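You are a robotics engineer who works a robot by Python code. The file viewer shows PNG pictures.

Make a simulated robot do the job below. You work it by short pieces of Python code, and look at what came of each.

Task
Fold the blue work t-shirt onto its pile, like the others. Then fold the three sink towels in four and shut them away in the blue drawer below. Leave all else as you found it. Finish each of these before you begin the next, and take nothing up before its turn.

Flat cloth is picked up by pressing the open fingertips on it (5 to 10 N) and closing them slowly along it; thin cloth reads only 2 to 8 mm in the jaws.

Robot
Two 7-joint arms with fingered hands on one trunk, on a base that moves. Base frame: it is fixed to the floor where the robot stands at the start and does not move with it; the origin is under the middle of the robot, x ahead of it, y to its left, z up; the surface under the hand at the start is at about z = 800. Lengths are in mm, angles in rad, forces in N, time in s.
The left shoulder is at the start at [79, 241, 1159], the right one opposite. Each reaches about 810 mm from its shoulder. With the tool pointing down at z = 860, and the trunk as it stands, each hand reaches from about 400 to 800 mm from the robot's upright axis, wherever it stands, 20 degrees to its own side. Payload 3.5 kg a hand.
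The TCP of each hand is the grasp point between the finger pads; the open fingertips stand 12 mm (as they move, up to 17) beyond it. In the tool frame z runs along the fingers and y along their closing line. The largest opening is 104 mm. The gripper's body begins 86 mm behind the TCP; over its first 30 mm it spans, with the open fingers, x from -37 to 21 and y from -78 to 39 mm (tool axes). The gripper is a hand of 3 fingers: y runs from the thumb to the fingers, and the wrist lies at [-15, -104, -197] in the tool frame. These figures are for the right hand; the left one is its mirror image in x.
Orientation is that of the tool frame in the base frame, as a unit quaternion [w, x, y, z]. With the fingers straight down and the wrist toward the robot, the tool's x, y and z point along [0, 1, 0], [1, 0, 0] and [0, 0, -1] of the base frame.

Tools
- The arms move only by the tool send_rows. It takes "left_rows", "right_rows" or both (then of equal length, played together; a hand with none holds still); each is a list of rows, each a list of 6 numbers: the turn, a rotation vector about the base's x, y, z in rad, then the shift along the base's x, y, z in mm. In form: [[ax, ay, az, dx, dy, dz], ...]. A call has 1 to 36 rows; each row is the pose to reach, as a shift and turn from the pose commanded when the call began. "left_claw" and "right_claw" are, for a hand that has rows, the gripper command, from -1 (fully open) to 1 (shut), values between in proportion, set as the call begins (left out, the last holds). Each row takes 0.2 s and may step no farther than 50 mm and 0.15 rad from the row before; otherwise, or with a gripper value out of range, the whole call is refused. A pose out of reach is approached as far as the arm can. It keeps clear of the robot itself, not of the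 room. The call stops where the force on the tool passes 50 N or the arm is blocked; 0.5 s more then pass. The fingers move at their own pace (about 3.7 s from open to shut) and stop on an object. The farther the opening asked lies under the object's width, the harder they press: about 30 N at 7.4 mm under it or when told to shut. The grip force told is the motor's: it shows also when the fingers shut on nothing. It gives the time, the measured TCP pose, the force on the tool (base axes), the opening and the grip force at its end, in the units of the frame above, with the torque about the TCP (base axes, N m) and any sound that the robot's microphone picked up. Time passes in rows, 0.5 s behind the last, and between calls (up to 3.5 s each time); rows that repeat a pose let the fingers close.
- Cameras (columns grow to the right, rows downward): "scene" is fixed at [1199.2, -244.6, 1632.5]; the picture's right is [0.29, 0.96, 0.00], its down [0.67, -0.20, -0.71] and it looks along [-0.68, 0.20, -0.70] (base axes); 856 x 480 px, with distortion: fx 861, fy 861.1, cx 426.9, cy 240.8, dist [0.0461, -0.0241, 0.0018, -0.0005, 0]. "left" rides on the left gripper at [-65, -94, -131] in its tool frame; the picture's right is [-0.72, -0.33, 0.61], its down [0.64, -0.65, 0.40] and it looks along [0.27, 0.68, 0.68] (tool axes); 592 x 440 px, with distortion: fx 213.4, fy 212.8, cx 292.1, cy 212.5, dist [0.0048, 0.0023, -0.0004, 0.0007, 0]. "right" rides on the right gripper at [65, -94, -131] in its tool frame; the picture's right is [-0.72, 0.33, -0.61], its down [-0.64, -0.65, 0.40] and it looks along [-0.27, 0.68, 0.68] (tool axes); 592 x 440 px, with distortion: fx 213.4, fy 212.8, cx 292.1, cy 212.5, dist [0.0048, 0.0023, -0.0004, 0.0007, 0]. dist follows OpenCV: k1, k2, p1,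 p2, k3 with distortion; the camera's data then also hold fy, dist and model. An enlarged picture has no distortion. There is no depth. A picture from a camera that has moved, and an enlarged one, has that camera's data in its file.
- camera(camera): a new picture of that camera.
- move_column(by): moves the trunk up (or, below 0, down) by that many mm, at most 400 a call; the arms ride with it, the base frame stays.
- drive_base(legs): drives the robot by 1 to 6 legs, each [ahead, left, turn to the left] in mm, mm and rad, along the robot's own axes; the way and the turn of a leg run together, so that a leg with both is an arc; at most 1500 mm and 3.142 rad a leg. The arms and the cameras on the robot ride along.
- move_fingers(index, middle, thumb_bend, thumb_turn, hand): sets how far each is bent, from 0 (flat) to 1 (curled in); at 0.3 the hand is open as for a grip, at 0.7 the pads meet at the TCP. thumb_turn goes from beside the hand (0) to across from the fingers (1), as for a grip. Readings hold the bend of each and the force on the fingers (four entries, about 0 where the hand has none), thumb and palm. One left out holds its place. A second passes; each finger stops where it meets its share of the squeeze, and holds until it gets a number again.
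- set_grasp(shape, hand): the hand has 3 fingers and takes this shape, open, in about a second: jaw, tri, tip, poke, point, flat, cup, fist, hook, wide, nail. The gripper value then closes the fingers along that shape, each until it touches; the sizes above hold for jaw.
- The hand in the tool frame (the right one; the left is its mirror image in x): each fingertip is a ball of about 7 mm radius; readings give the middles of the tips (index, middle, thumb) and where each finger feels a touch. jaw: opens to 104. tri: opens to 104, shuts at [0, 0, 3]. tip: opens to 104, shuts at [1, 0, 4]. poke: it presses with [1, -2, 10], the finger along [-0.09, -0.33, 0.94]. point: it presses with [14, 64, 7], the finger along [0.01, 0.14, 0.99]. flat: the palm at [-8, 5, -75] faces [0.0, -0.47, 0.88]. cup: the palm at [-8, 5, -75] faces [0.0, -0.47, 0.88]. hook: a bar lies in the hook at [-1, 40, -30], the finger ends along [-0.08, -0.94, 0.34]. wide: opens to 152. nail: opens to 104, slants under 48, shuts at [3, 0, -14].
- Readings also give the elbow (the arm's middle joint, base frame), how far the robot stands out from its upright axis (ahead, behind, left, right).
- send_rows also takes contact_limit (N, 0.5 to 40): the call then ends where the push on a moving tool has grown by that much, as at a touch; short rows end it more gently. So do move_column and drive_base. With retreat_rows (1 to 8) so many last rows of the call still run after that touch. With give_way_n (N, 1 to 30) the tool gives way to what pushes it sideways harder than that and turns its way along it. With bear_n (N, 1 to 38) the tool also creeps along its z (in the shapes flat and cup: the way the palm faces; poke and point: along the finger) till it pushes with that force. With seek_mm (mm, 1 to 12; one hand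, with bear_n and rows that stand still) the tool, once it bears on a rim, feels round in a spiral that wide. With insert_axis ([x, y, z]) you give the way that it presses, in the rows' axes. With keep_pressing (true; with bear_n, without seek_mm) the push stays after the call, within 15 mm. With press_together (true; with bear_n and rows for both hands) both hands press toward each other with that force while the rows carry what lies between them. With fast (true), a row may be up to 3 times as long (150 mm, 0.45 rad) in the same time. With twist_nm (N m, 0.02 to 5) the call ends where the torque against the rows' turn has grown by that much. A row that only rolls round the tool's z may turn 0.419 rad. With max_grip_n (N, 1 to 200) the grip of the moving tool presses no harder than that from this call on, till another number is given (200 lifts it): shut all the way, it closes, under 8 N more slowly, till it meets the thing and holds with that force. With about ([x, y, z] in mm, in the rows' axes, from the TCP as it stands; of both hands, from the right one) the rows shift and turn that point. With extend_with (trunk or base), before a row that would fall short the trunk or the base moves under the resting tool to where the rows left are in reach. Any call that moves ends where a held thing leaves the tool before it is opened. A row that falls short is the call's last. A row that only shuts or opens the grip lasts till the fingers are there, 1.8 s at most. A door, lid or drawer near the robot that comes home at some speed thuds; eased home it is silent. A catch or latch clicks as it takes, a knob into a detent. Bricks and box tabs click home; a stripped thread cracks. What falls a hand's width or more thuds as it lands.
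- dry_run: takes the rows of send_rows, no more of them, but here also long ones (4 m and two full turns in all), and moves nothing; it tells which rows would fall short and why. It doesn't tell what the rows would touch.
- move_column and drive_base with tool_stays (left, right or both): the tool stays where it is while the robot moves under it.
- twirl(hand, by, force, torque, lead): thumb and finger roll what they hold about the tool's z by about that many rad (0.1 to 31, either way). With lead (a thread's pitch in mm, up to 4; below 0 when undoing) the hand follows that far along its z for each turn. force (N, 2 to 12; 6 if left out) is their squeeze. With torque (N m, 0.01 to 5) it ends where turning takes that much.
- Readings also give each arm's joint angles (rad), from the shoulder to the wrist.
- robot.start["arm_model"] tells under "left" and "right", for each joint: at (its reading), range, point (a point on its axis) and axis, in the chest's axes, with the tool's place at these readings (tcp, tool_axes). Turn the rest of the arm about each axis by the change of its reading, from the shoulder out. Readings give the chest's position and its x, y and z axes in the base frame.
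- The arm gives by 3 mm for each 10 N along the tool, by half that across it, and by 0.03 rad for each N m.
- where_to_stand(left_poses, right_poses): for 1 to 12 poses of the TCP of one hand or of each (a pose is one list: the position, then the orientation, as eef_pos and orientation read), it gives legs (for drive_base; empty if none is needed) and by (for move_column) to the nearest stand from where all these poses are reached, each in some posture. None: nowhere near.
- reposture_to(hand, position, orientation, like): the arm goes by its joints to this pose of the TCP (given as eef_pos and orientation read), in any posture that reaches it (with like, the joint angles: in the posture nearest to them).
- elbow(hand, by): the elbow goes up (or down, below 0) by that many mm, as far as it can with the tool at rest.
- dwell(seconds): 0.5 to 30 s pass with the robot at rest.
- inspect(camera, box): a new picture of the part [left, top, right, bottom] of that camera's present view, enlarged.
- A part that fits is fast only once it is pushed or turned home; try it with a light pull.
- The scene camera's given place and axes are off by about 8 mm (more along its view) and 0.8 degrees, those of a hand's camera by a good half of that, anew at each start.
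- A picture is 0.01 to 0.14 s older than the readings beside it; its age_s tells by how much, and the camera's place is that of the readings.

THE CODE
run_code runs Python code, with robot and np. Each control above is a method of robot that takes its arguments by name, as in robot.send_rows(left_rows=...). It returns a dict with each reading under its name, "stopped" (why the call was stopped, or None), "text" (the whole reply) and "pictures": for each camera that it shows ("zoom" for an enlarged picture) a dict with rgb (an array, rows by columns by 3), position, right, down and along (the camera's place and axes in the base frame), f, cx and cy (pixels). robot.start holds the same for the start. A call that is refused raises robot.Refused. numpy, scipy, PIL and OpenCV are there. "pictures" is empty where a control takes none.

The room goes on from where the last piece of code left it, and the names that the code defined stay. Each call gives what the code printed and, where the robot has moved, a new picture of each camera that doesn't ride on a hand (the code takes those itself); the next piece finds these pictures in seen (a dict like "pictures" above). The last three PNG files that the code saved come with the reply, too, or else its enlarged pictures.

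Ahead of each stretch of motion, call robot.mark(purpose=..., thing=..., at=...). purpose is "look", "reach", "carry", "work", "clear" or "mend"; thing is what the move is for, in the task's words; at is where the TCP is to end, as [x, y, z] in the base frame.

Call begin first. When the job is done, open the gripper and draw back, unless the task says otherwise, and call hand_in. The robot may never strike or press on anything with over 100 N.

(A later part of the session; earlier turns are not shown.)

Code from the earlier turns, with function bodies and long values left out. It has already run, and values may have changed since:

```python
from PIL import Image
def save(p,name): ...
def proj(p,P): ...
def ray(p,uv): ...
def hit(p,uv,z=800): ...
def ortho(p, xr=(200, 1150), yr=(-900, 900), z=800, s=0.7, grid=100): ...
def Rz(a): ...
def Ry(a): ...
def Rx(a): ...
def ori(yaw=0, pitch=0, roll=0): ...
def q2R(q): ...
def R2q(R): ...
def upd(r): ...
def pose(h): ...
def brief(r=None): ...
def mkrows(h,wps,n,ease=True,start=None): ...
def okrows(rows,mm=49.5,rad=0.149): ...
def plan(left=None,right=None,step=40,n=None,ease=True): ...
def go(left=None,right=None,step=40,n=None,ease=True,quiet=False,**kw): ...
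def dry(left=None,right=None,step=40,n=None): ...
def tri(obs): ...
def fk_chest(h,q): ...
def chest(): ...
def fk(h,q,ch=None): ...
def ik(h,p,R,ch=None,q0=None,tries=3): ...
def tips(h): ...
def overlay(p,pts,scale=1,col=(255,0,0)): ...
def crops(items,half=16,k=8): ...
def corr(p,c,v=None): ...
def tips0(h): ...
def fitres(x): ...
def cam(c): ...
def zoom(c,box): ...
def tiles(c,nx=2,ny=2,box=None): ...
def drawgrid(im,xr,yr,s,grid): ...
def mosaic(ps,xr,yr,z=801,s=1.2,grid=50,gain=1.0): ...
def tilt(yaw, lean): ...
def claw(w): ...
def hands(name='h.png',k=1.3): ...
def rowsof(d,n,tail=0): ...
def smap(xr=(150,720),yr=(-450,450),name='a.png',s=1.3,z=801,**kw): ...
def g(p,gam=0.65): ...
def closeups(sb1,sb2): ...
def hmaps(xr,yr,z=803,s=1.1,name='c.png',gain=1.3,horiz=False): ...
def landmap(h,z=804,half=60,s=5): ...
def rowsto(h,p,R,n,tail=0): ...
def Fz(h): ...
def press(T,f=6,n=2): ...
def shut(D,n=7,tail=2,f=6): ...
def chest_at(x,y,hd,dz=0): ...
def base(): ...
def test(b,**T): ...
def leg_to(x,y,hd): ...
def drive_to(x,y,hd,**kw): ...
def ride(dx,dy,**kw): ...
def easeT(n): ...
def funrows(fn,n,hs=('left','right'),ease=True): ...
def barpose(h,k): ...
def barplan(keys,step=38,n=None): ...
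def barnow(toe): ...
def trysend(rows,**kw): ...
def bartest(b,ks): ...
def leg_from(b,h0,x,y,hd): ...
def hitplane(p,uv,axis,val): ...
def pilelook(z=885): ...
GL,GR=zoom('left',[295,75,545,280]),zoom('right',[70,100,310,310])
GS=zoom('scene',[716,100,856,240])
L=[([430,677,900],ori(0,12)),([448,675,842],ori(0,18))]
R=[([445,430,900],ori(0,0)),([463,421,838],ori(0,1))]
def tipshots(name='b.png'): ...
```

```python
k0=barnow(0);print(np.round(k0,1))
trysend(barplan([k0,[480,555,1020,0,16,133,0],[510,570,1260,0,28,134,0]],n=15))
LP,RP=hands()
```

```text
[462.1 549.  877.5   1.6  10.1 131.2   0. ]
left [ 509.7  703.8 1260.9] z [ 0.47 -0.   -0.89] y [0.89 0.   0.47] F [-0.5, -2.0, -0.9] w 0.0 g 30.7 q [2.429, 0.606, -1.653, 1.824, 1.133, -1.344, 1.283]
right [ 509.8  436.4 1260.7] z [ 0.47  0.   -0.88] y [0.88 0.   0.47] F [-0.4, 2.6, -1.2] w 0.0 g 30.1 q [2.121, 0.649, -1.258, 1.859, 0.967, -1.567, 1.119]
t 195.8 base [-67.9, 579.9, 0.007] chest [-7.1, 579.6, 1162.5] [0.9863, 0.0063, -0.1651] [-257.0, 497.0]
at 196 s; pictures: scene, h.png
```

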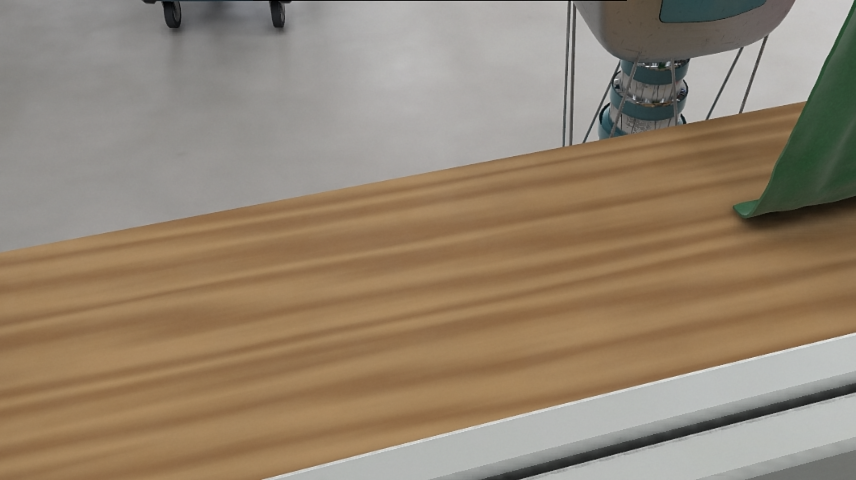

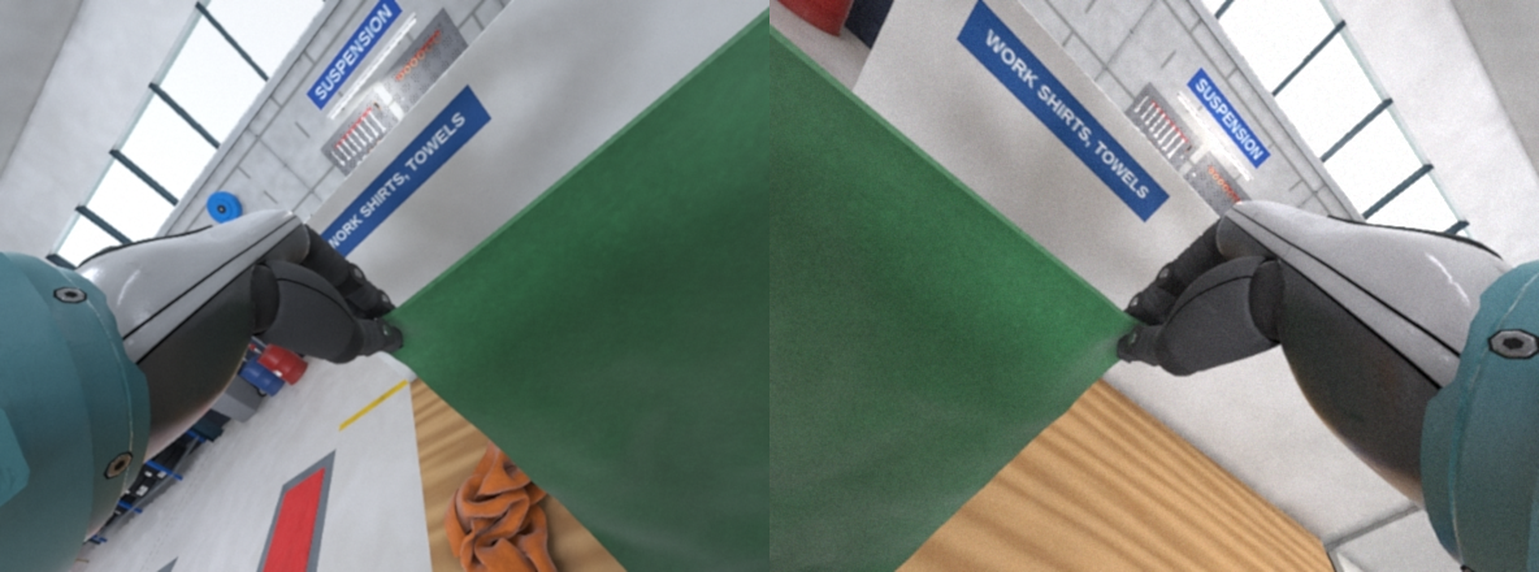

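```python
S=cam('scene');print(hit(S,(733,207),806),hit(S,(746,219),806))
robot.mark(purpose='carry',thing='green towel: to the free counter',at=[370,-230,1320])
k0=barnow(0)
r=trysend(barplan([k0,[470,580,1330,0,32,134,0]],n=5))
if r: drive_to(-150,-240,0)
LP,RP=hands()
```

```text
[437.4533 425.9683 806.    ] [464.4427 429.8856 806.    ]
left [ 469.2  713.6 1328.9] z [ 0.53  0.   -0.85] y [ 0.85 -0.    0.53] F [0.0, -2.0, -0.8] w 0.0 g 29.9 q [2.55, 0.635, -1.567, 1.838, 1.21, -1.433, 1.222]
right [ 470.   446.  1329.2] z [ 0.53  0.   -0.85] y [0.85 0.   0.53] F [0.1, 3.6, -2.1] w 0.0 g 30.0 q [2.265, 0.604, -1.201, 1.845, 1.037, -1.667, 1.115]
t 198.8 base [-67.9, 579.8, 0.007] chest [-7.3, 579.6, 1162.9] [0.9863, 0.0063, -0.1646] [-257.0, 497.0]
leg [ -84.723 -819.534   -0.006]
left [ 394.7  -88.6 1329.6] z [ 0.53  0.01 -0.85] y [0.85 0.   0.53] F [-0.3, -2.1, -0.6] w 0.0 g 30.3 q [2.55, 0.634, -1.567, 1.834, 1.21, -1.433, 1.218]
right [ 395.9 -356.3 1329.9] z [ 0.53  0.   -0.85] y [0.85 0.   0.53] F [-0.5, 3.5, -2.1] w 0.0 g 30.1 q [2.267, 0.604, -1.201, 1.843, 1.037, -1.669, 1.114]
t 203.6 base [-142.6, -224.8, 0.009] chest [-81.8, -225.1, 1162.9] [0.9863, 0.0111, -0.1645] [-257.0, 497.0]
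(array([-142.6, -224.8]), np.float64(0.6417500700581082))
at 204 s; pictures: scene, h.png
```

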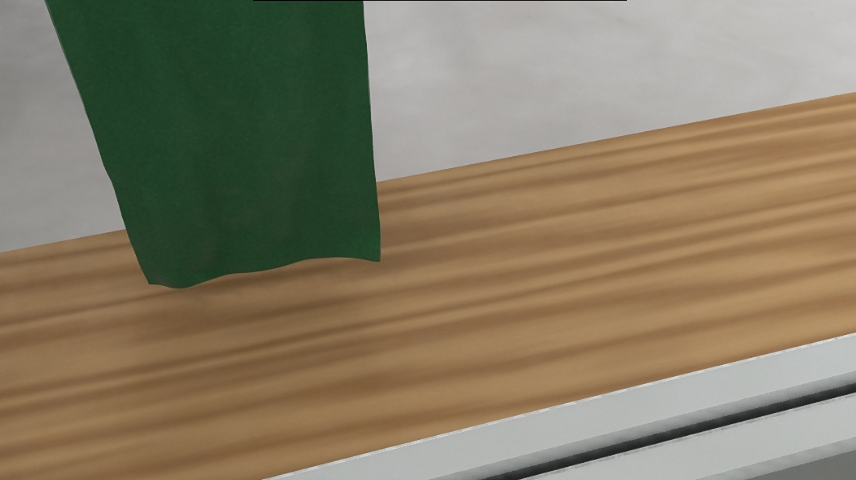

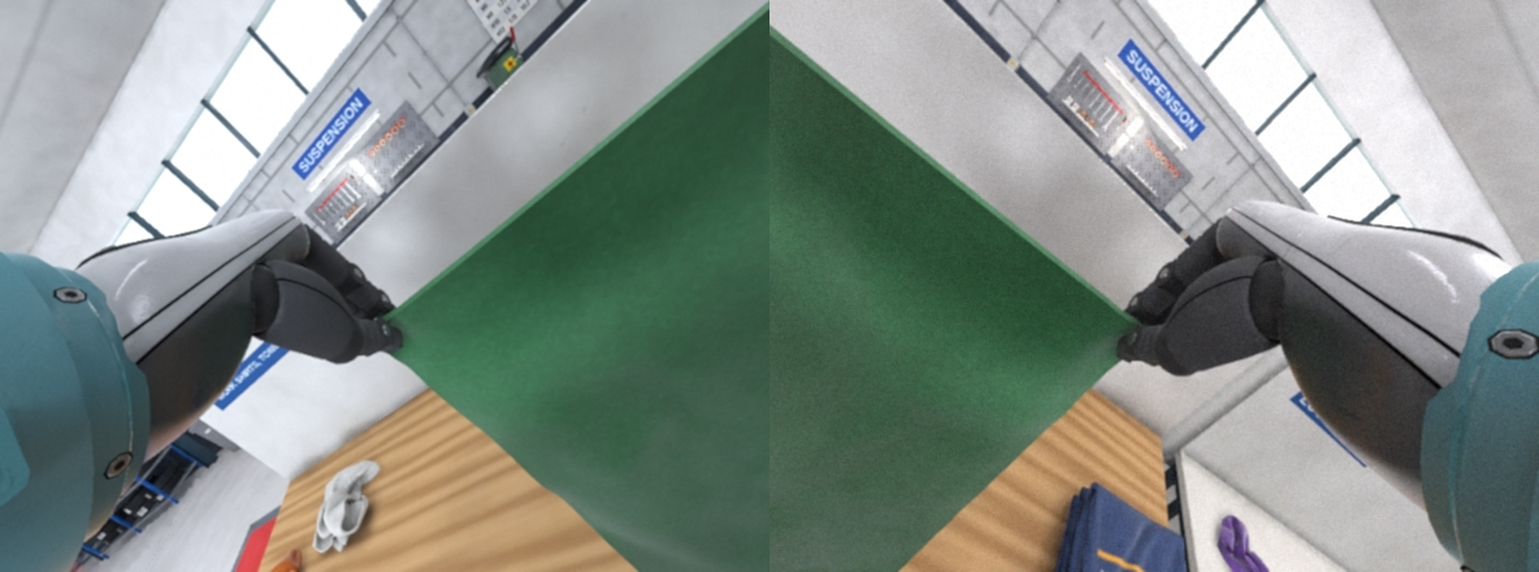

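```python
S=cam('scene')
for x in (385,400): print(hitplane(S,(149,283),0,x),hitplane(S,(380,262),0,x),hitplane(S,(300,261),0,x))
k0=barnow(0);print(np.round(k0,1))
keys=[k0,[360,-222,1305,0,30,134,0],[375,-222,1268,0,28,134,0],[460,-222,1200,0,22,134,0],[545,-222,1130,0,16,134,0],[610,-222,1075,0,12,134,0]]
rows=barplan(keys,n=18);print(robot.dry_run(**rows)['text'][:400])
```

```text
[ 385.     -362.5981  841.9918] [385.     -72.1647 791.913 ] [ 385.     -177.2501  825.1817]
[ 400.     -360.307   856.7424] [400.     -75.3723 807.6118] [ 400.     -178.4681  840.2506]
[ 395.3 -222.4 1329.8    0.3   31.8  133.9    0. ]
every row is in reach
left fingertips at the last pose, as now bent (base frame): [[615.0, -95.0, 1071.0], [610.0, -77.0, 1073.0], [603.0, -88.0, 1069.0]]
right fingertips at the last pose, as now bent (base frame): [[611.0, -349.0, 1071.0], [613.0, -368.0, 1070.0], [601.0, -358.0, 1069.0]]
at 205 s; pictures: scene
```

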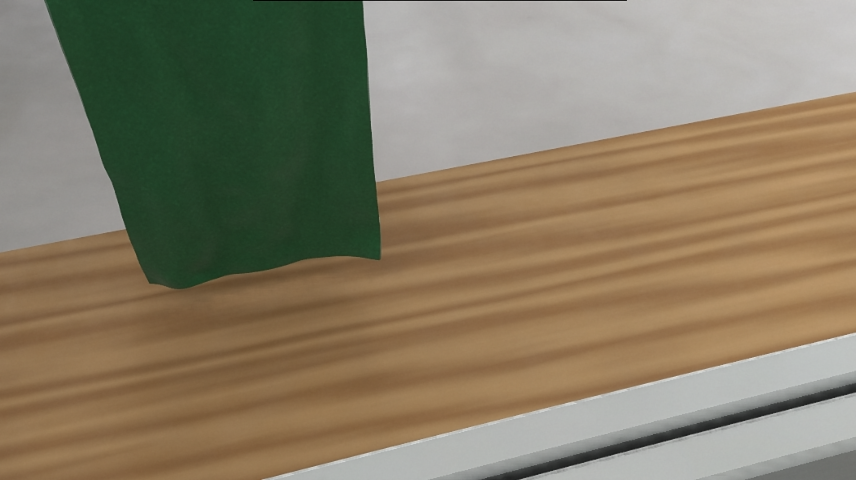

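```python
robot.mark(purpose='work',thing='green towel: fold in half',at=[380,-222,825])
keys=[k0,[335,-222,1318,0,28,134,0],[385,-222,1283,0,25,134,0],[470,-222,1210,0,18,134,0],[555,-222,1135,0,8,134,0],[625,-222,1070,0,0,134,0]]
trysend(barplan(keys,n=20))
LP,RP=hands()
```

```text
left hand would fall short: row 19, 20 (row 19: the arm is stretched; short by 12.0 mm and 0.017 rad; no clear posture reaches the last pose from here; it does with the base 100.0 mm ahead and 0.0 to the left; it does with the tool turned by [0.0, -0.524, 0.0] rad about the base axes; with extend_with the robot looks for a place from which the rows are in reach)
right hand would fall short: row 19, 20 (row 19: the arm is stretched; short by 8.0 mm and 0.017 rad; no clear posture reaches the last pose from here; it does with the base 100.0 mm ahead and 0.0 to the left; it does with the tool turned by [0.367, -0.367, 0.0] rad about the base axes; with extend_with the robot looks for a place fr
at 205 s; pictures: scene, h.png
```

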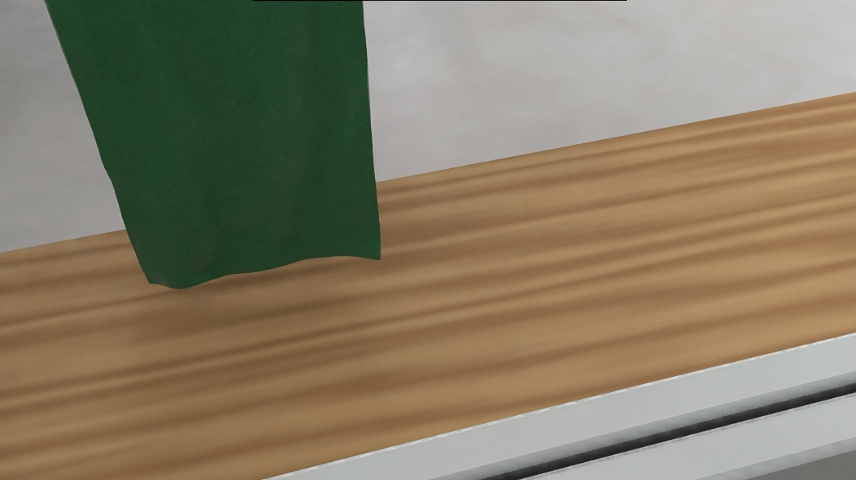

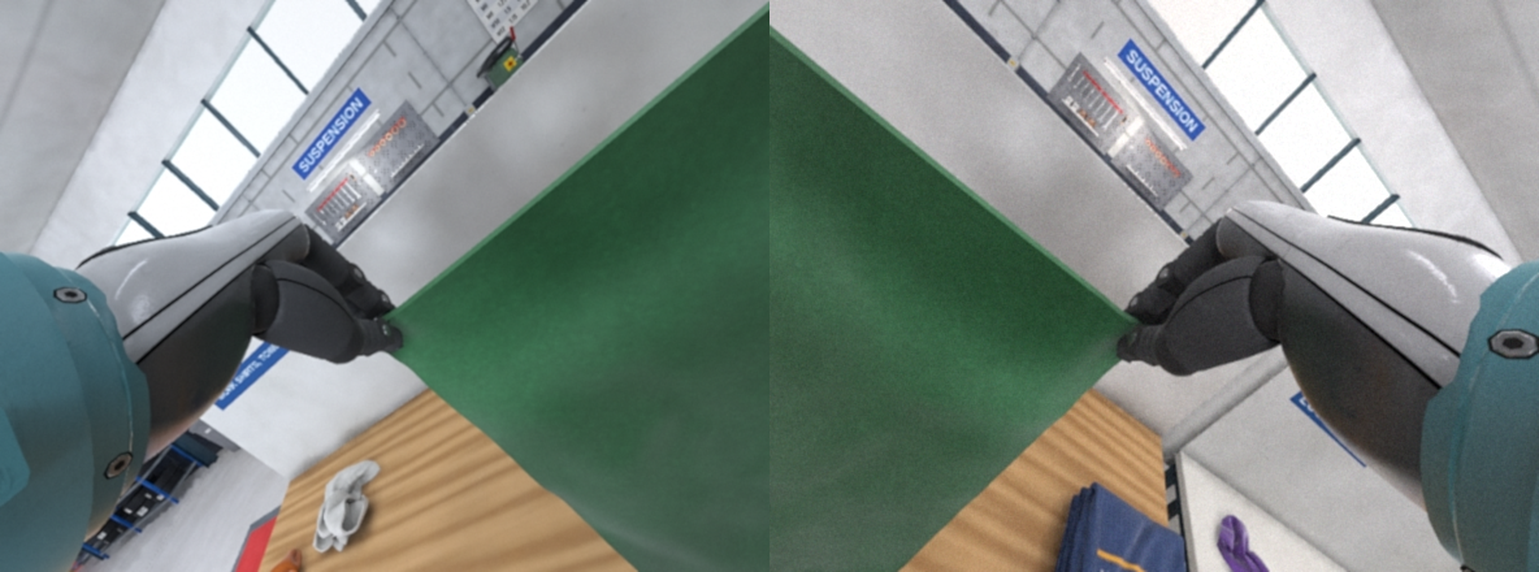

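```python
keys=[k0,[335,-222,1318,0,28,134,0],[385,-222,1283,0,26,134,0],[470,-222,1210,0,22,134,0],[555,-222,1135,0,18,134,0],[622,-222,1060,0,14,134,0]]
trysend(barplan(keys,n=20))
LP,RP=hands()
```

```text
left [ 621.6  -88.8 1059.9] z [ 0.25 -0.   -0.97] y [0.97 0.   0.25] F [-1.0, -1.3, 0.2] w 0.0 g 30.0 q [1.929, 0.246, -1.738, 0.89, 1.18, -0.902, 0.829]
right [ 621.  -355.1 1060.6] z [ 0.24  0.   -0.97] y [0.97 0.   0.24] F [0.2, 1.6, -1.3] w 0.0 g 30.2 q [1.794, 0.276, -1.417, 0.929, 0.932, -1.051, 0.771]
t 209.3 base [-142.7, -225.0, 0.009] chest [-82.0, -225.1, 1163.0] [0.9863, 0.0111, -0.1644] [-257.0, 497.0]
at 210 s; pictures: scene, h.png
```

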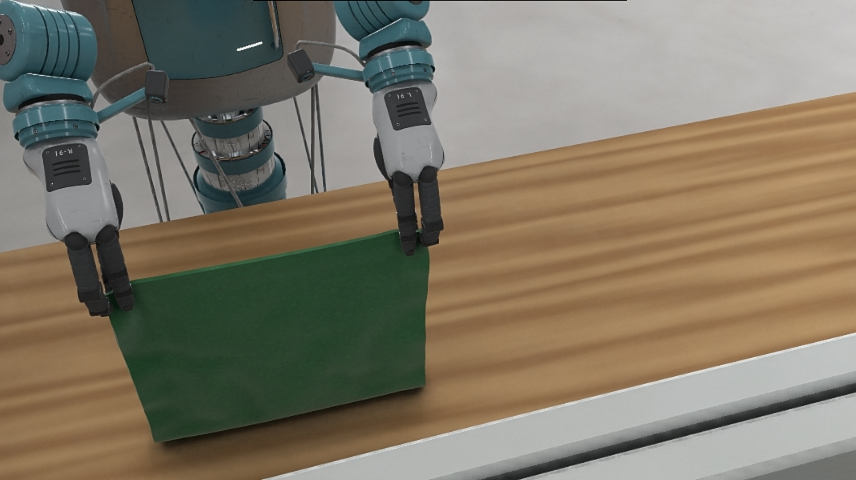

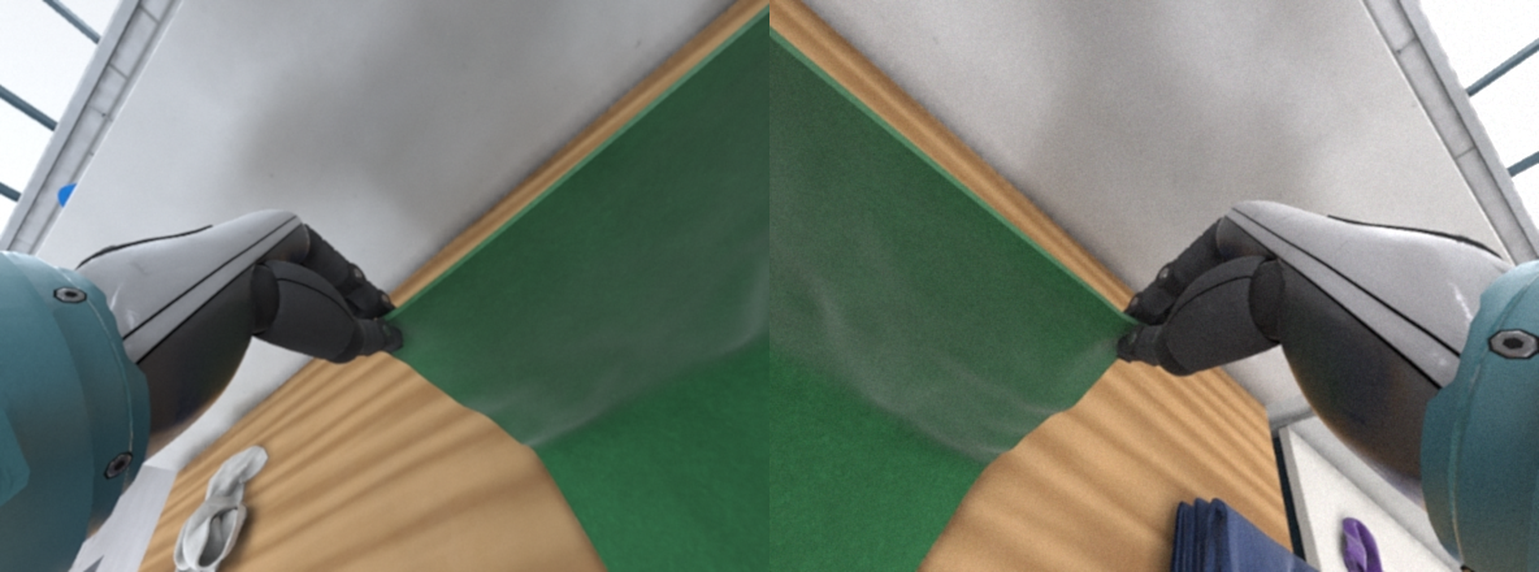

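```python
k0=barnow(0)
trysend(barplan([k0,[540,-222,1000,0,12,134,0],[450,-222,925,0,8,134,0]],n=9))
LP,RP=hands()
hmaps((280,520),(-420,-20),z=805,s=2,horiz=True)
```

```text
left [450.1 -87.4 925.8] z [ 0.14  0.   -0.99] y [ 0.99 -0.    0.14] F [-0.4, -3.2, 0.2] w 0.0 g 29.6 q [1.862, 0.604, -1.906, 1.843, 0.773, -1.117, 1.518]
right [ 451.4 -355.9  924.5] z [ 0.14 -0.   -0.99] y [ 0.99 -0.    0.14] F [0.2, 4.2, -0.1] w 0.0 g 29.8 q [1.593, 0.648, -1.567, 1.854, 0.674, -1.293, 1.354]
t 212.7 base [-142.6, -225.0, 0.009] chest [-81.6, -224.9, 1162.0] [0.9862, 0.0111, -0.1654] [-257.0, 497.0]
at 213 s; pictures: scene, h.png, c.png
```

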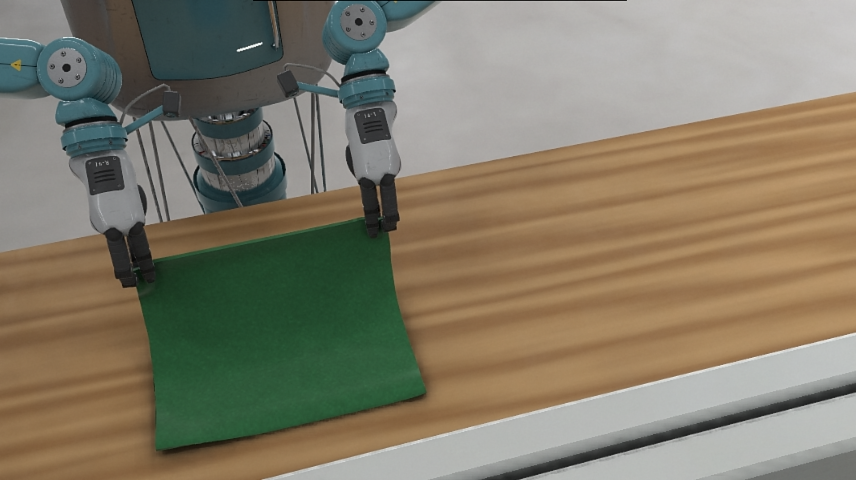

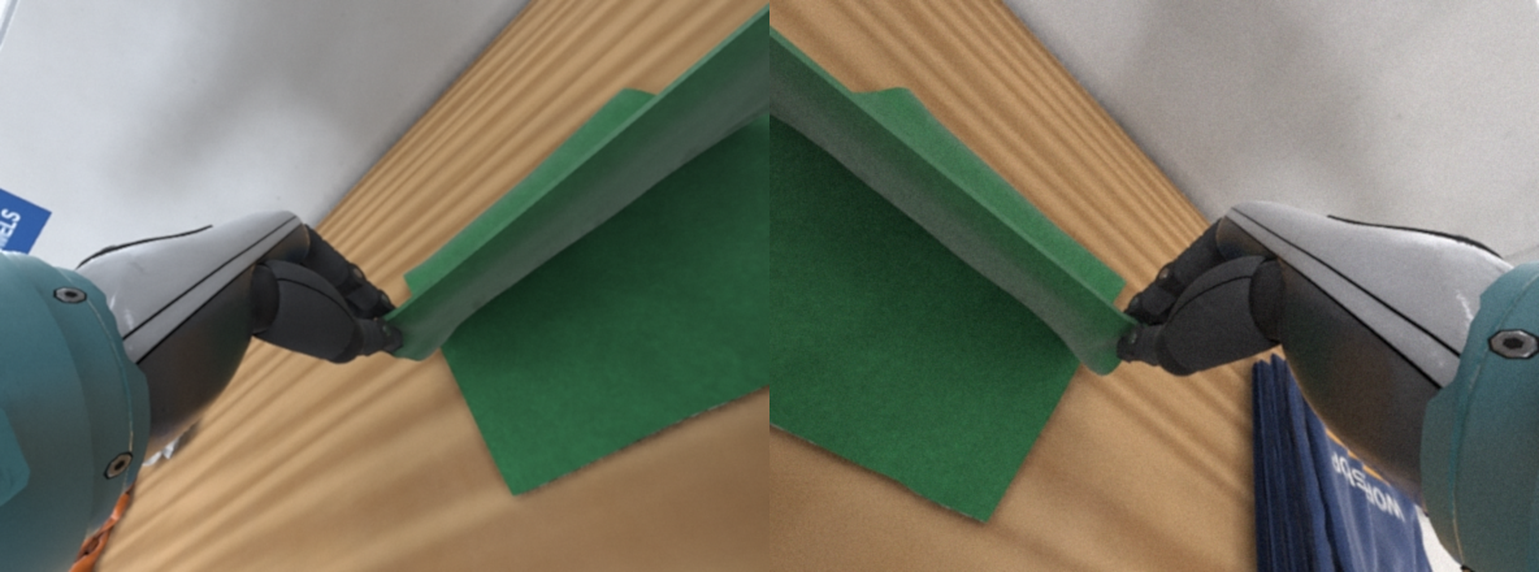

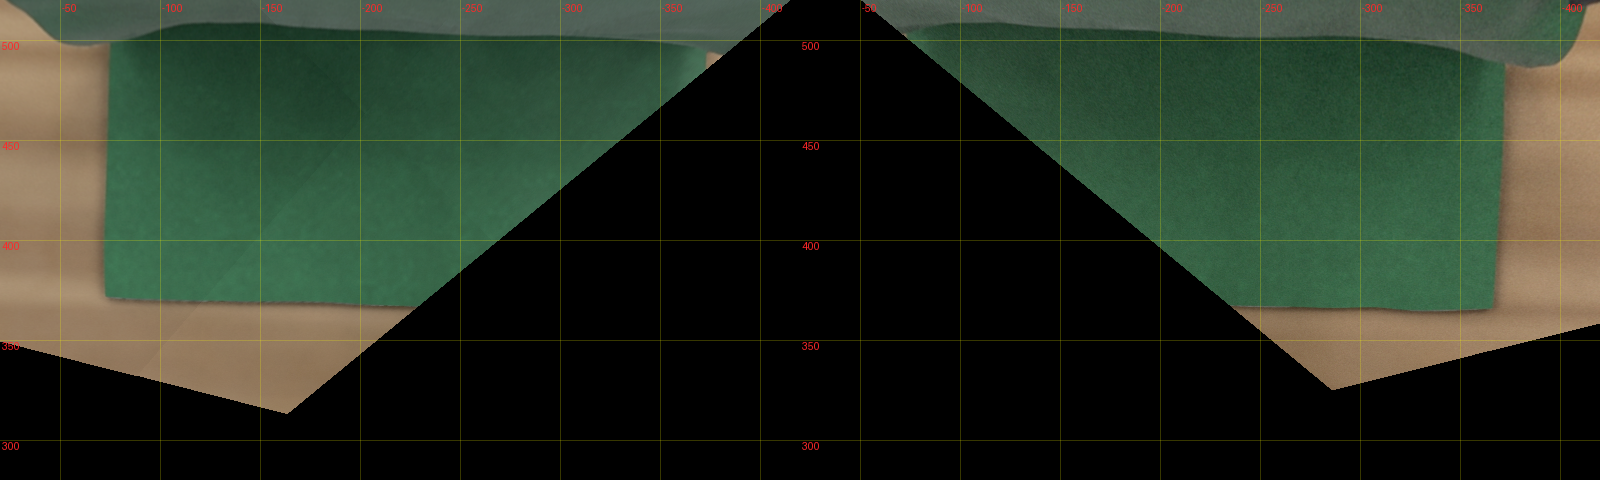

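```python
k0=barnow(0)
trysend(barplan([k0,[405,-221,875,-1,24,133,0],[379,-220,829,-1,36,132.5,0]],n=8))
robot.mark(purpose='clear',thing='green towel',at=[350,-220,900])
k0=barnow(0)
trysend(barplan([k0,[376,-220,832,-1,34,132.5,0]],n=3),left_claw=claw(22),right_claw=claw(22))
k0=barnow(0)
trysend(barplan([k0,[352,-220,840,-1,28,133,0],[345,-220,900,-1,10,135,0]],n=6))
hmaps((320,660),(-420,-20),z=809,s=2,horiz=True)
def smap2(xr,yr,z=809,s=2,name='a.png',gain=1.3):
    S=cam('scene');P=np.array([[x,y,z] for x in xr for y in yr]);uv=proj(S,P)
    b=[max(0,uv[:,0].min()),max(0,uv[:,1].min()),min(856,uv[:,0].max()),min(480,uv[:,1].max())]
    mosaic([zoom('scene',b),S],xr,yr,z=z,s=s,gain=gain).save(name)
smap2((320,660),(-420,-20))
```

```text
left [381.1 -87.5 827.9] z [ 0.58 -0.01 -0.81] y [ 0.81 -0.01  0.58] F [0.2, -1.0, 0.6] w 0.0 g 30.2 q [1.44, 0.614, -2.117, 2.059, -0.309, -1.494, 2.044]
right [ 375.8 -353.4  829.1] z [ 0.58 -0.01 -0.81] y [ 0.81 -0.01  0.58] F [0.2, 2.3, -1.0] w 0.0 g 30.2 q [1.201, 0.667, -1.845, 2.079, -0.389, -1.517, 1.843]
t 215.0 base [-142.7, -225.0, 0.009] chest [-81.7, -225.0, 1162.4] [0.9862, 0.0111, -0.165] [-257.0, 497.0]
left [378.7 -87.2 832.4] z [ 0.56 -0.01 -0.83] y [ 0.83 -0.02  0.56] F [0.0, 0.3, -0.1] w 23.4 g 0.0 q [1.457, 0.627, -2.108, 2.086, -0.272, -1.485, 2.018]
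right [ 374.2 -352.6  832. ] z [ 0.56 -0.01 -0.83] y [ 0.83 -0.01  0.56] F [0.6, 0.4, -1.8] w 21.8 g 0.0 q [1.208, 0.672, -1.831, 2.096, -0.356, -1.515, 1.827]
t 216.2 base [-142.6, -225.0, 0.009] chest [-81.7, -225.0, 1162.4] [0.9862, 0.0111, -0.165] [-257.0, 497.0]
left [347.4 -85.2 899.9] z [ 0.17 -0.   -0.98] y [ 0.98 -0.02  0.17] F [-0.8, 0.4, 0.7] w 23.4 g 0.1 q [1.759, 0.726, -1.925, 2.262, 0.517, -1.358, 1.745]
right [ 342.9 -354.8  899.8] z [ 0.17 -0.   -0.99] y [ 0.99 -0.01  0.17] F [0.3, 1.0, -1.1] w 22.1 g 0.1 q [1.452, 0.742, -1.593, 2.281, 0.452, -1.555, 1.59]
t 218.2 base [-142.6, -225.0, 0.009] chest [-82.1, -225.0, 1163.4] [0.9864, 0.0111, -0.1641] [-257.0, 497.0]
at 218 s; pictures: scene, c.png, a.png
```

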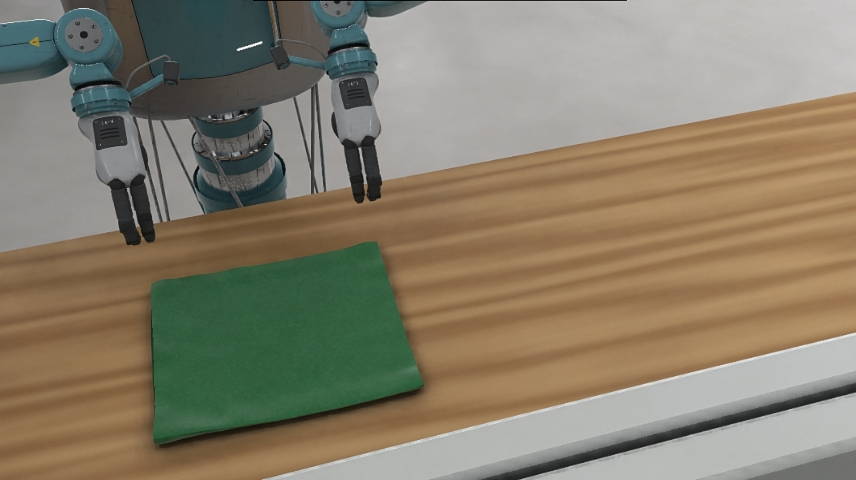

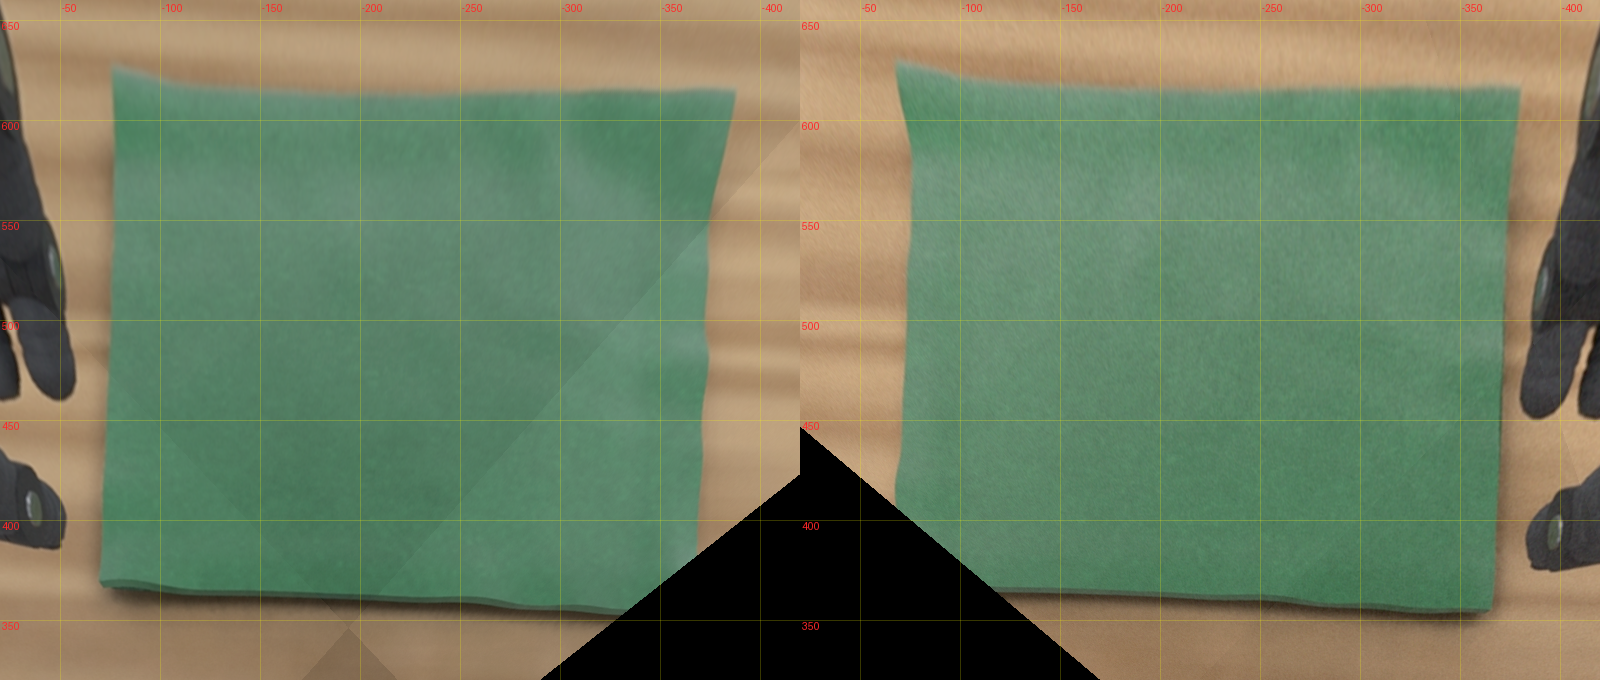

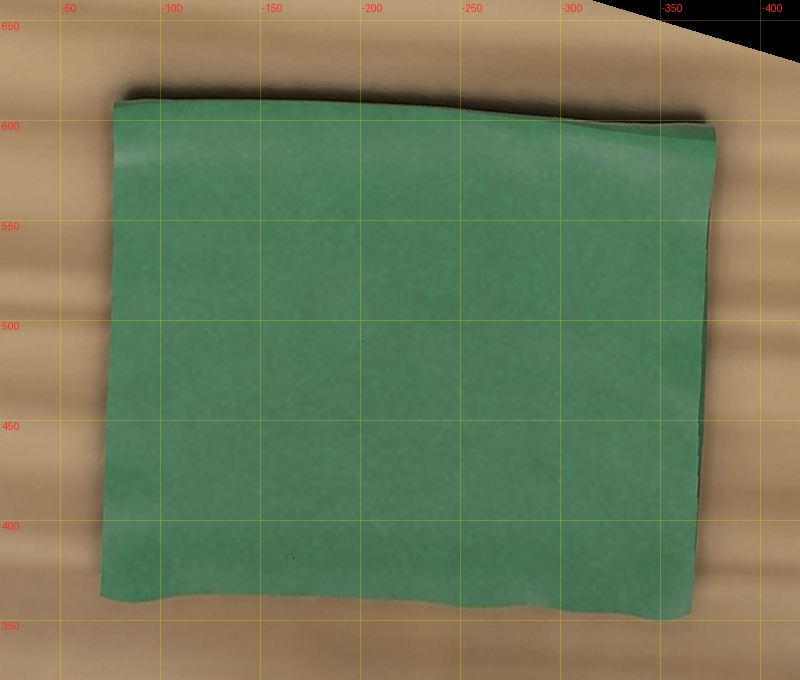

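```python
for b in((40,-220,0),(40,-260,10),(30,-300,15)):
    test(b,left=[([390,-100,815],ori(-90)),([388,-221,950],ori(-90,-15)),([385,-335,830],ori(-90,-30))],right=[([575,-104,815],ori(90)),([573,-223,950],ori(90,20)),([570,-340,830],ori(90,38))])
for b in((0,-560,47),(-20,-520,42)):
    test(b,left=[([390,-100,815],ori(86)),([385,-335,830],ori(86,30))],right=[([578,-104,815],ori(94)),([572,-340,830],ori(94,30))])
```

```text
(40, -220, 0)
   l 0 [ 1.68  0.91 -2.07  2.17  1.48 -0.53 -0.41]
   l 0 [ 2.05  0.35 -1.86  2.08  1.71 -0.9   0.11]
   l 0 [ 1.67 -0.23 -1.87  1.45  1.52 -1.16  0.13]
   r 0 [ 1.5  -0.08 -1.72  0.83  1.99 -0.83 -0.88]
   r 0 [ 1.7   0.52 -1.72  1.41  2.45 -0.74 -1.14]
   r 0 [ 1.39  0.65 -1.82  1.05 -0.04  1.06  1.09]
(40, -260, 10)
   l 0 [ 1.72  0.75 -2.07  2.01  1.81 -0.57 -0.77]
   l 0 [ 2.08  0.26 -1.89  1.99  1.85 -0.86 -0.13]
   l 0 [ 1.6  -0.29 -1.81  1.42  1.47 -1.24 -0.01]
   r 0 [ 1.5   0.12 -1.7   1.04  1.82 -0.76 -0.64]
   r 0 [ 1.56  0.73 -1.51  1.61  2.11 -0.71 -0.84]
   r 0 [ 1.29  0.91 -1.7   1.33 -0.07  0.87  1.09]
(30, -300, 15)
   l 0 [ 1.86  0.63 -2.25  1.86  2.24 -0.54 -1.19]
   l 0 [ 2.14  0.24 -1.97  1.92  2.01 -0.82 -0.37]
   l 0 [ 1.6  -0.26 -1.81  1.43  1.48 -1.23 -0.11]
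   r 0 [ 1.49  0.11 -1.67  0.97  1.81 -0.76 -0.62]
   r 0 [ 1.77  0.73 -1.81  1.62  2.34 -0.53 -0.93]
   r 0 [ 1.3   0.95 -1.75  1.4   0.02  0.78  1.04]
(0, -560, 47)
   l 0 [ 1.4  -0.02 -1.55  1.06  0.63 -1.58  1.82]
   l 50 [ 0.65 -0.4  -1.35  1.25 -0.78 -2.01  1.65]
   r 22 [ 1.51  0.02 -1.81  0.2   2.28 -0.79 -0.9 ]
   r 0 [ 1.29  1.16 -1.69  1.58  0.1   0.32  1.11]
(-20, -520, 42)
   l 0 [ 1.39  0.01 -1.56  1.14  0.65 -1.67  1.93]
   l 69 [ 0.61 -0.4  -1.31  1.25 -0.83 -2.01  1.66]
   r 25 [ 1.5  -0.   -1.74  0.2   2.23 -0.82 -0.97]
   r 0 [ 1.35  1.09 -1.75  1.47  0.05  0.44  1.17]
at 218 s; pictures: none, as the robot has not moved
```

```python
robot.mark(purpose='reach',thing='green towel: left edge',at=[386,-99,818])
drive_to(45,-250,8)
L=[([440,-70,895],ori(-45,3)),([386,-99,838],ori(-90,1))]
R=[([580,-190,895],ori(50,3)),([583,-105,842],ori(90,1))]
trysend(plan(L,R,step=42),left_claw=claw(33),right_claw=claw(33))
Image.fromarray(np.hstack([landmap('left',810),landmap('right',815)])).save('a.png')
```

```text
leg [185.311 -39.09    0.128]
left [517.1 -48.4 899.6] z [ 0.17  0.01 -0.99] y [0.98 0.11 0.17] F [-0.3, 0.9, 1.4] w 23.4 g 0.0 q [1.759, 0.731, -1.922, 2.26, 0.525, -1.351, 1.742]
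right [ 547.2 -316.3  899.4] z [ 0.17  0.02 -0.99] y [0.98 0.11 0.17] F [-0.4, 0.5, -0.7] w 22.1 g 0.1 q [1.45, 0.742, -1.593, 2.281, 0.452, -1.553, 1.59]
t 220.1 base [51.5, -251.0, 0.137] chest [109.3, -242.0, 1163.3] [0.9768, 0.137, -0.1645] [-257.0, 497.0]
(array([  51.5, -251. ]), np.float64(7.984250027251509))
left [385.2 -99.1 838.4] z [-0.   -0.02 -1.  ] y [ 0.   -1.    0.02] F [-0.5, 1.4, 1.0] w 32.0 g 0.1 q [1.794, 0.829, -2.112, 2.138, 1.759, -0.539, -0.665]
right [ 582.5 -105.1  842.6] z [-0.    0.02 -1.  ] y [0.   1.   0.02] F [-0.3, 0.4, 0.0] w 30.4 g 0.0 q [1.466, 0.14, -1.543, 1.112, 1.698, -0.859, -0.602]
t 224.1 base [52.0, -251.0, 0.137] chest [109.7, -242.1, 1162.7] [0.9768, 0.1371, -0.1647] [-257.0, 497.0]
at 224 s; pictures: scene, a.png
```

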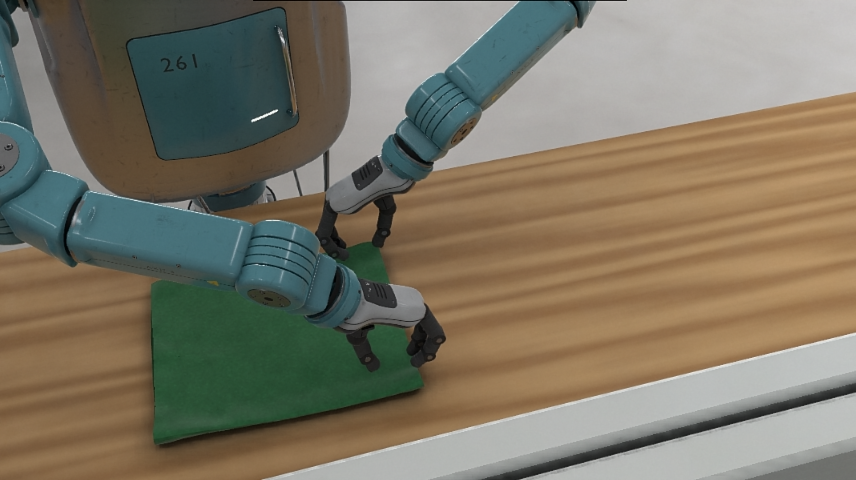

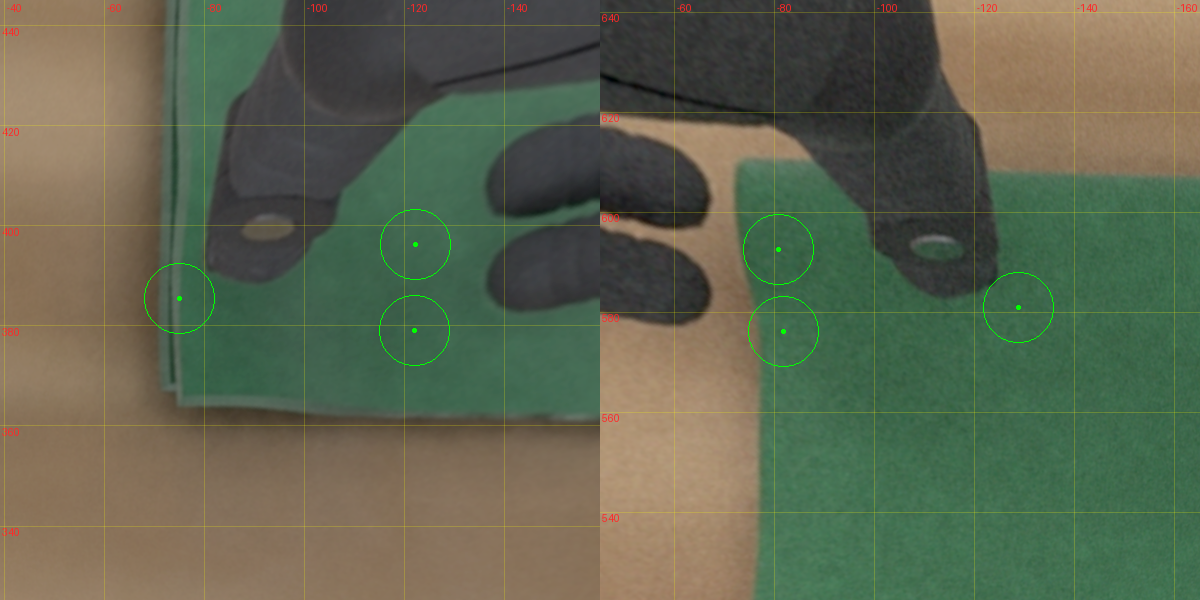

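```python
press({'left':([386,-104,817.5],ori(-90,1)),'right':([583,-108,817.5],ori(90,1))},f=7,n=3)
shut({'left':[0,-13,0],'right':[0,-13,0]},n=7,tail=2,f=7)
robot.mark(purpose='work',thing='green towel: fold in four',at=[382,-328,835])
trysend(plan([([386,-140,860],ori(-90,-3)),([385,-185,900],ori(-90,-10))],[([583,-144,860],ori(90,4)),([582,-189,900],ori(90,10))],step=28))
tipshots()
```

```text
left [ 386.2 -103.8  817.6] z [ 0.   -0.01 -1.  ] y [ 0.   -1.    0.01] F [1.2, 3.0, 7.4] w 32.6 g 0.1 q [1.745, 0.791, -2.126, 2.101, 1.698, -0.503, -0.637]
right [ 583.1 -106.4  816.8] z [ 0.01  0.01 -1.  ] y [0.   1.   0.01] F [-1.3, -1.5, 8.7] w 31.7 g 0.0 q [1.417, 0.117, -1.545, 1.058, 1.677, -0.838, -0.646]
t 225.9 base [52.0, -251.0, 0.137] chest [108.8, -242.3, 1162.8] [0.9769, 0.1371, -0.1638] [-257.0, 497.0]
left [ 387.4 -117.4  818.6] z [ 0.   -0.02 -1.  ] y [ 0.   -1.    0.02] F [3.0, 1.1, 5.5] w 0.0 g 29.9 q [1.747, 0.747, -2.122, 2.1, 1.655, -0.49, -0.564]
right [ 582.5 -119.   817.8] z [ 0.    0.02 -1.  ] y [-0.    1.    0.02] F [-1.7, 2.5, 7.1] w 0.0 g 30.0 q [1.414, 0.166, -1.539, 1.114, 1.672, -0.838, -0.637]
t 228.2 base [52.0, -251.0, 0.137] chest [109.1, -242.2, 1162.8] [0.9769, 0.1371, -0.1641] [-257.0, 497.0]
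left [ 383.5 -184.1  898.2] z [-0.    0.18 -0.98] y [-0.01 -0.98 -0.18] F [2.0, 0.8, -0.9] w 0.0 g 30.0 q [1.979, 0.431, -2.005, 2.143, 1.625, -0.709, -0.079]
right [ 582.8 -191.   896.3] z [ 0.    0.17 -0.99] y [0.   0.99 0.17] F [-1.6, 1.1, -0.3] w 0.0 g 29.8 q [1.428, 0.504, -1.393, 1.473, 1.763, -0.867, -0.658]
t 230.0 base [52.0, -251.0, 0.137] chest [109.3, -242.2, 1163.8] [0.9769, 0.1371, -0.1637] [-257.0, 497.0]
at 230 s; pictures: scene, b.png
```

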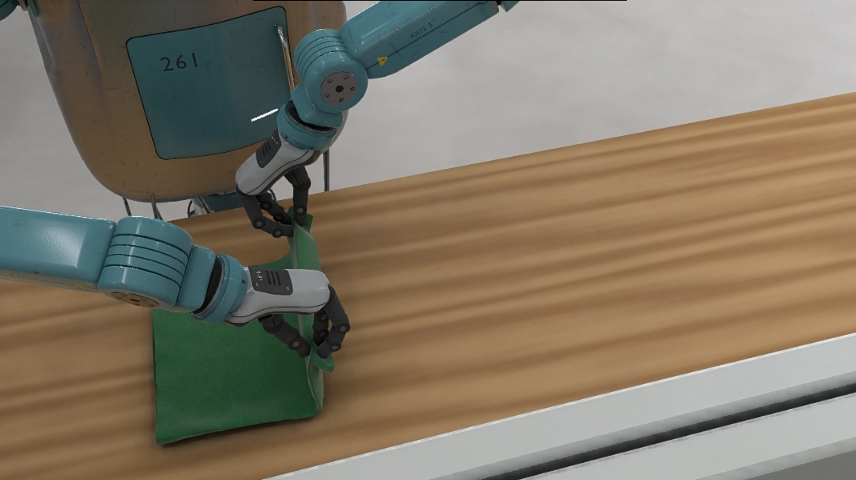

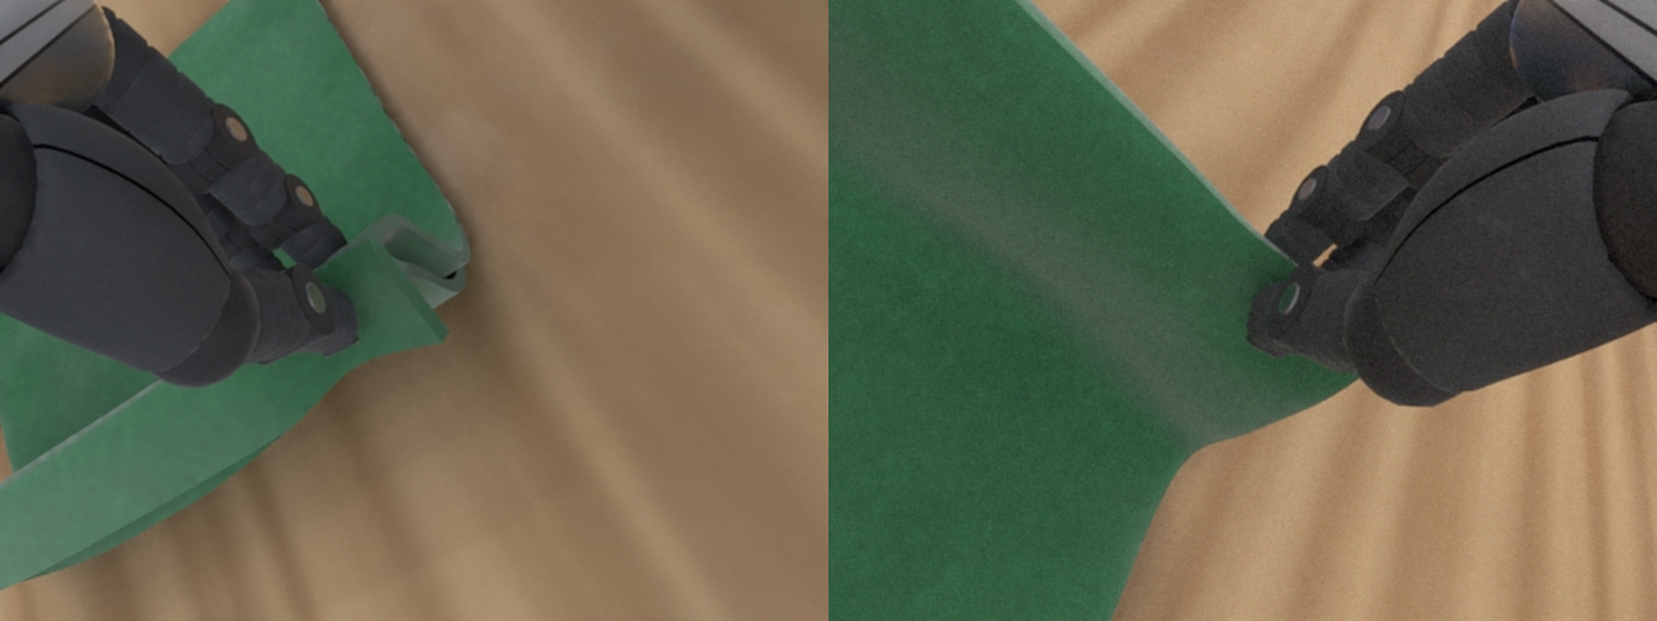

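```python
r=trysend(plan([([384,-225,916],ori(-90,-16)),([382,-285,880],ori(-90,-26)),([380,-327,839],ori(-90,-32))],[([581,-229,916],ori(90,14)),([579,-287,880],ori(90,19)),([577,-328,838],ori(90,22))],step=28))
if r:
    smap2((320,660),(-420,-150),name='c.png')
    robot.mark(purpose='clear',thing='green towel',at=[380,-370,900])
    trysend(plan([([380,-328,844],ori(-90,-20))],[([577,-329,843],ori(90,12))],n=5,ease=False),left_claw=claw(33),right_claw=claw(33))
    tipshots();smap2((320,660),(-420,-150))
```

```text
left [ 379.7 -327.8  838.7] z [-0.    0.53 -0.85] y [ 0.   -0.85 -0.53] F [0.3, -0.6, -0.6] w 0.0 g 29.7 q [1.688, -0.29, -1.855, 1.494, 1.538, -1.208, 0.089]
right [ 576.9 -328.1  837.8] z [-0.    0.37 -0.93] y [0.   0.93 0.37] F [-1.2, 1.8, 0.8] w 0.0 g 30.2 q [1.079, 0.852, -1.171, 1.491, 2.147, -0.883, -1.292]
t 232.1 base [52.0, -251.0, 0.137] chest [109.9, -242.0, 1162.6] [0.9767, 0.1371, -0.1649] [-257.0, 497.0]
left [ 381.  -327.2  844.4] z [ 0.01  0.34 -0.94] y [ 0.01 -0.94 -0.34] F [-0.2, -0.6, -0.5] w 34.6 g 0.0 q [1.534, -0.099, -1.709, 1.677, 1.321, -1.183, 0.103]
right [ 575.8 -327.7  842.6] z [ 0.    0.21 -0.98] y [-0.    0.98  0.21] F [-0.1, 0.1, -0.6] w 34.9 g 0.1 q [1.206, 0.846, -1.283, 1.564, 1.95, -0.885, -1.052]
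t 234.3 base [52.0, -251.0, 0.137] chest [109.3, -242.1, 1163.8] [0.9769, 0.1371, -0.1636] [-257.0, 497.0]
at 235 s; pictures: scene, c.png, b.png, a.png
```

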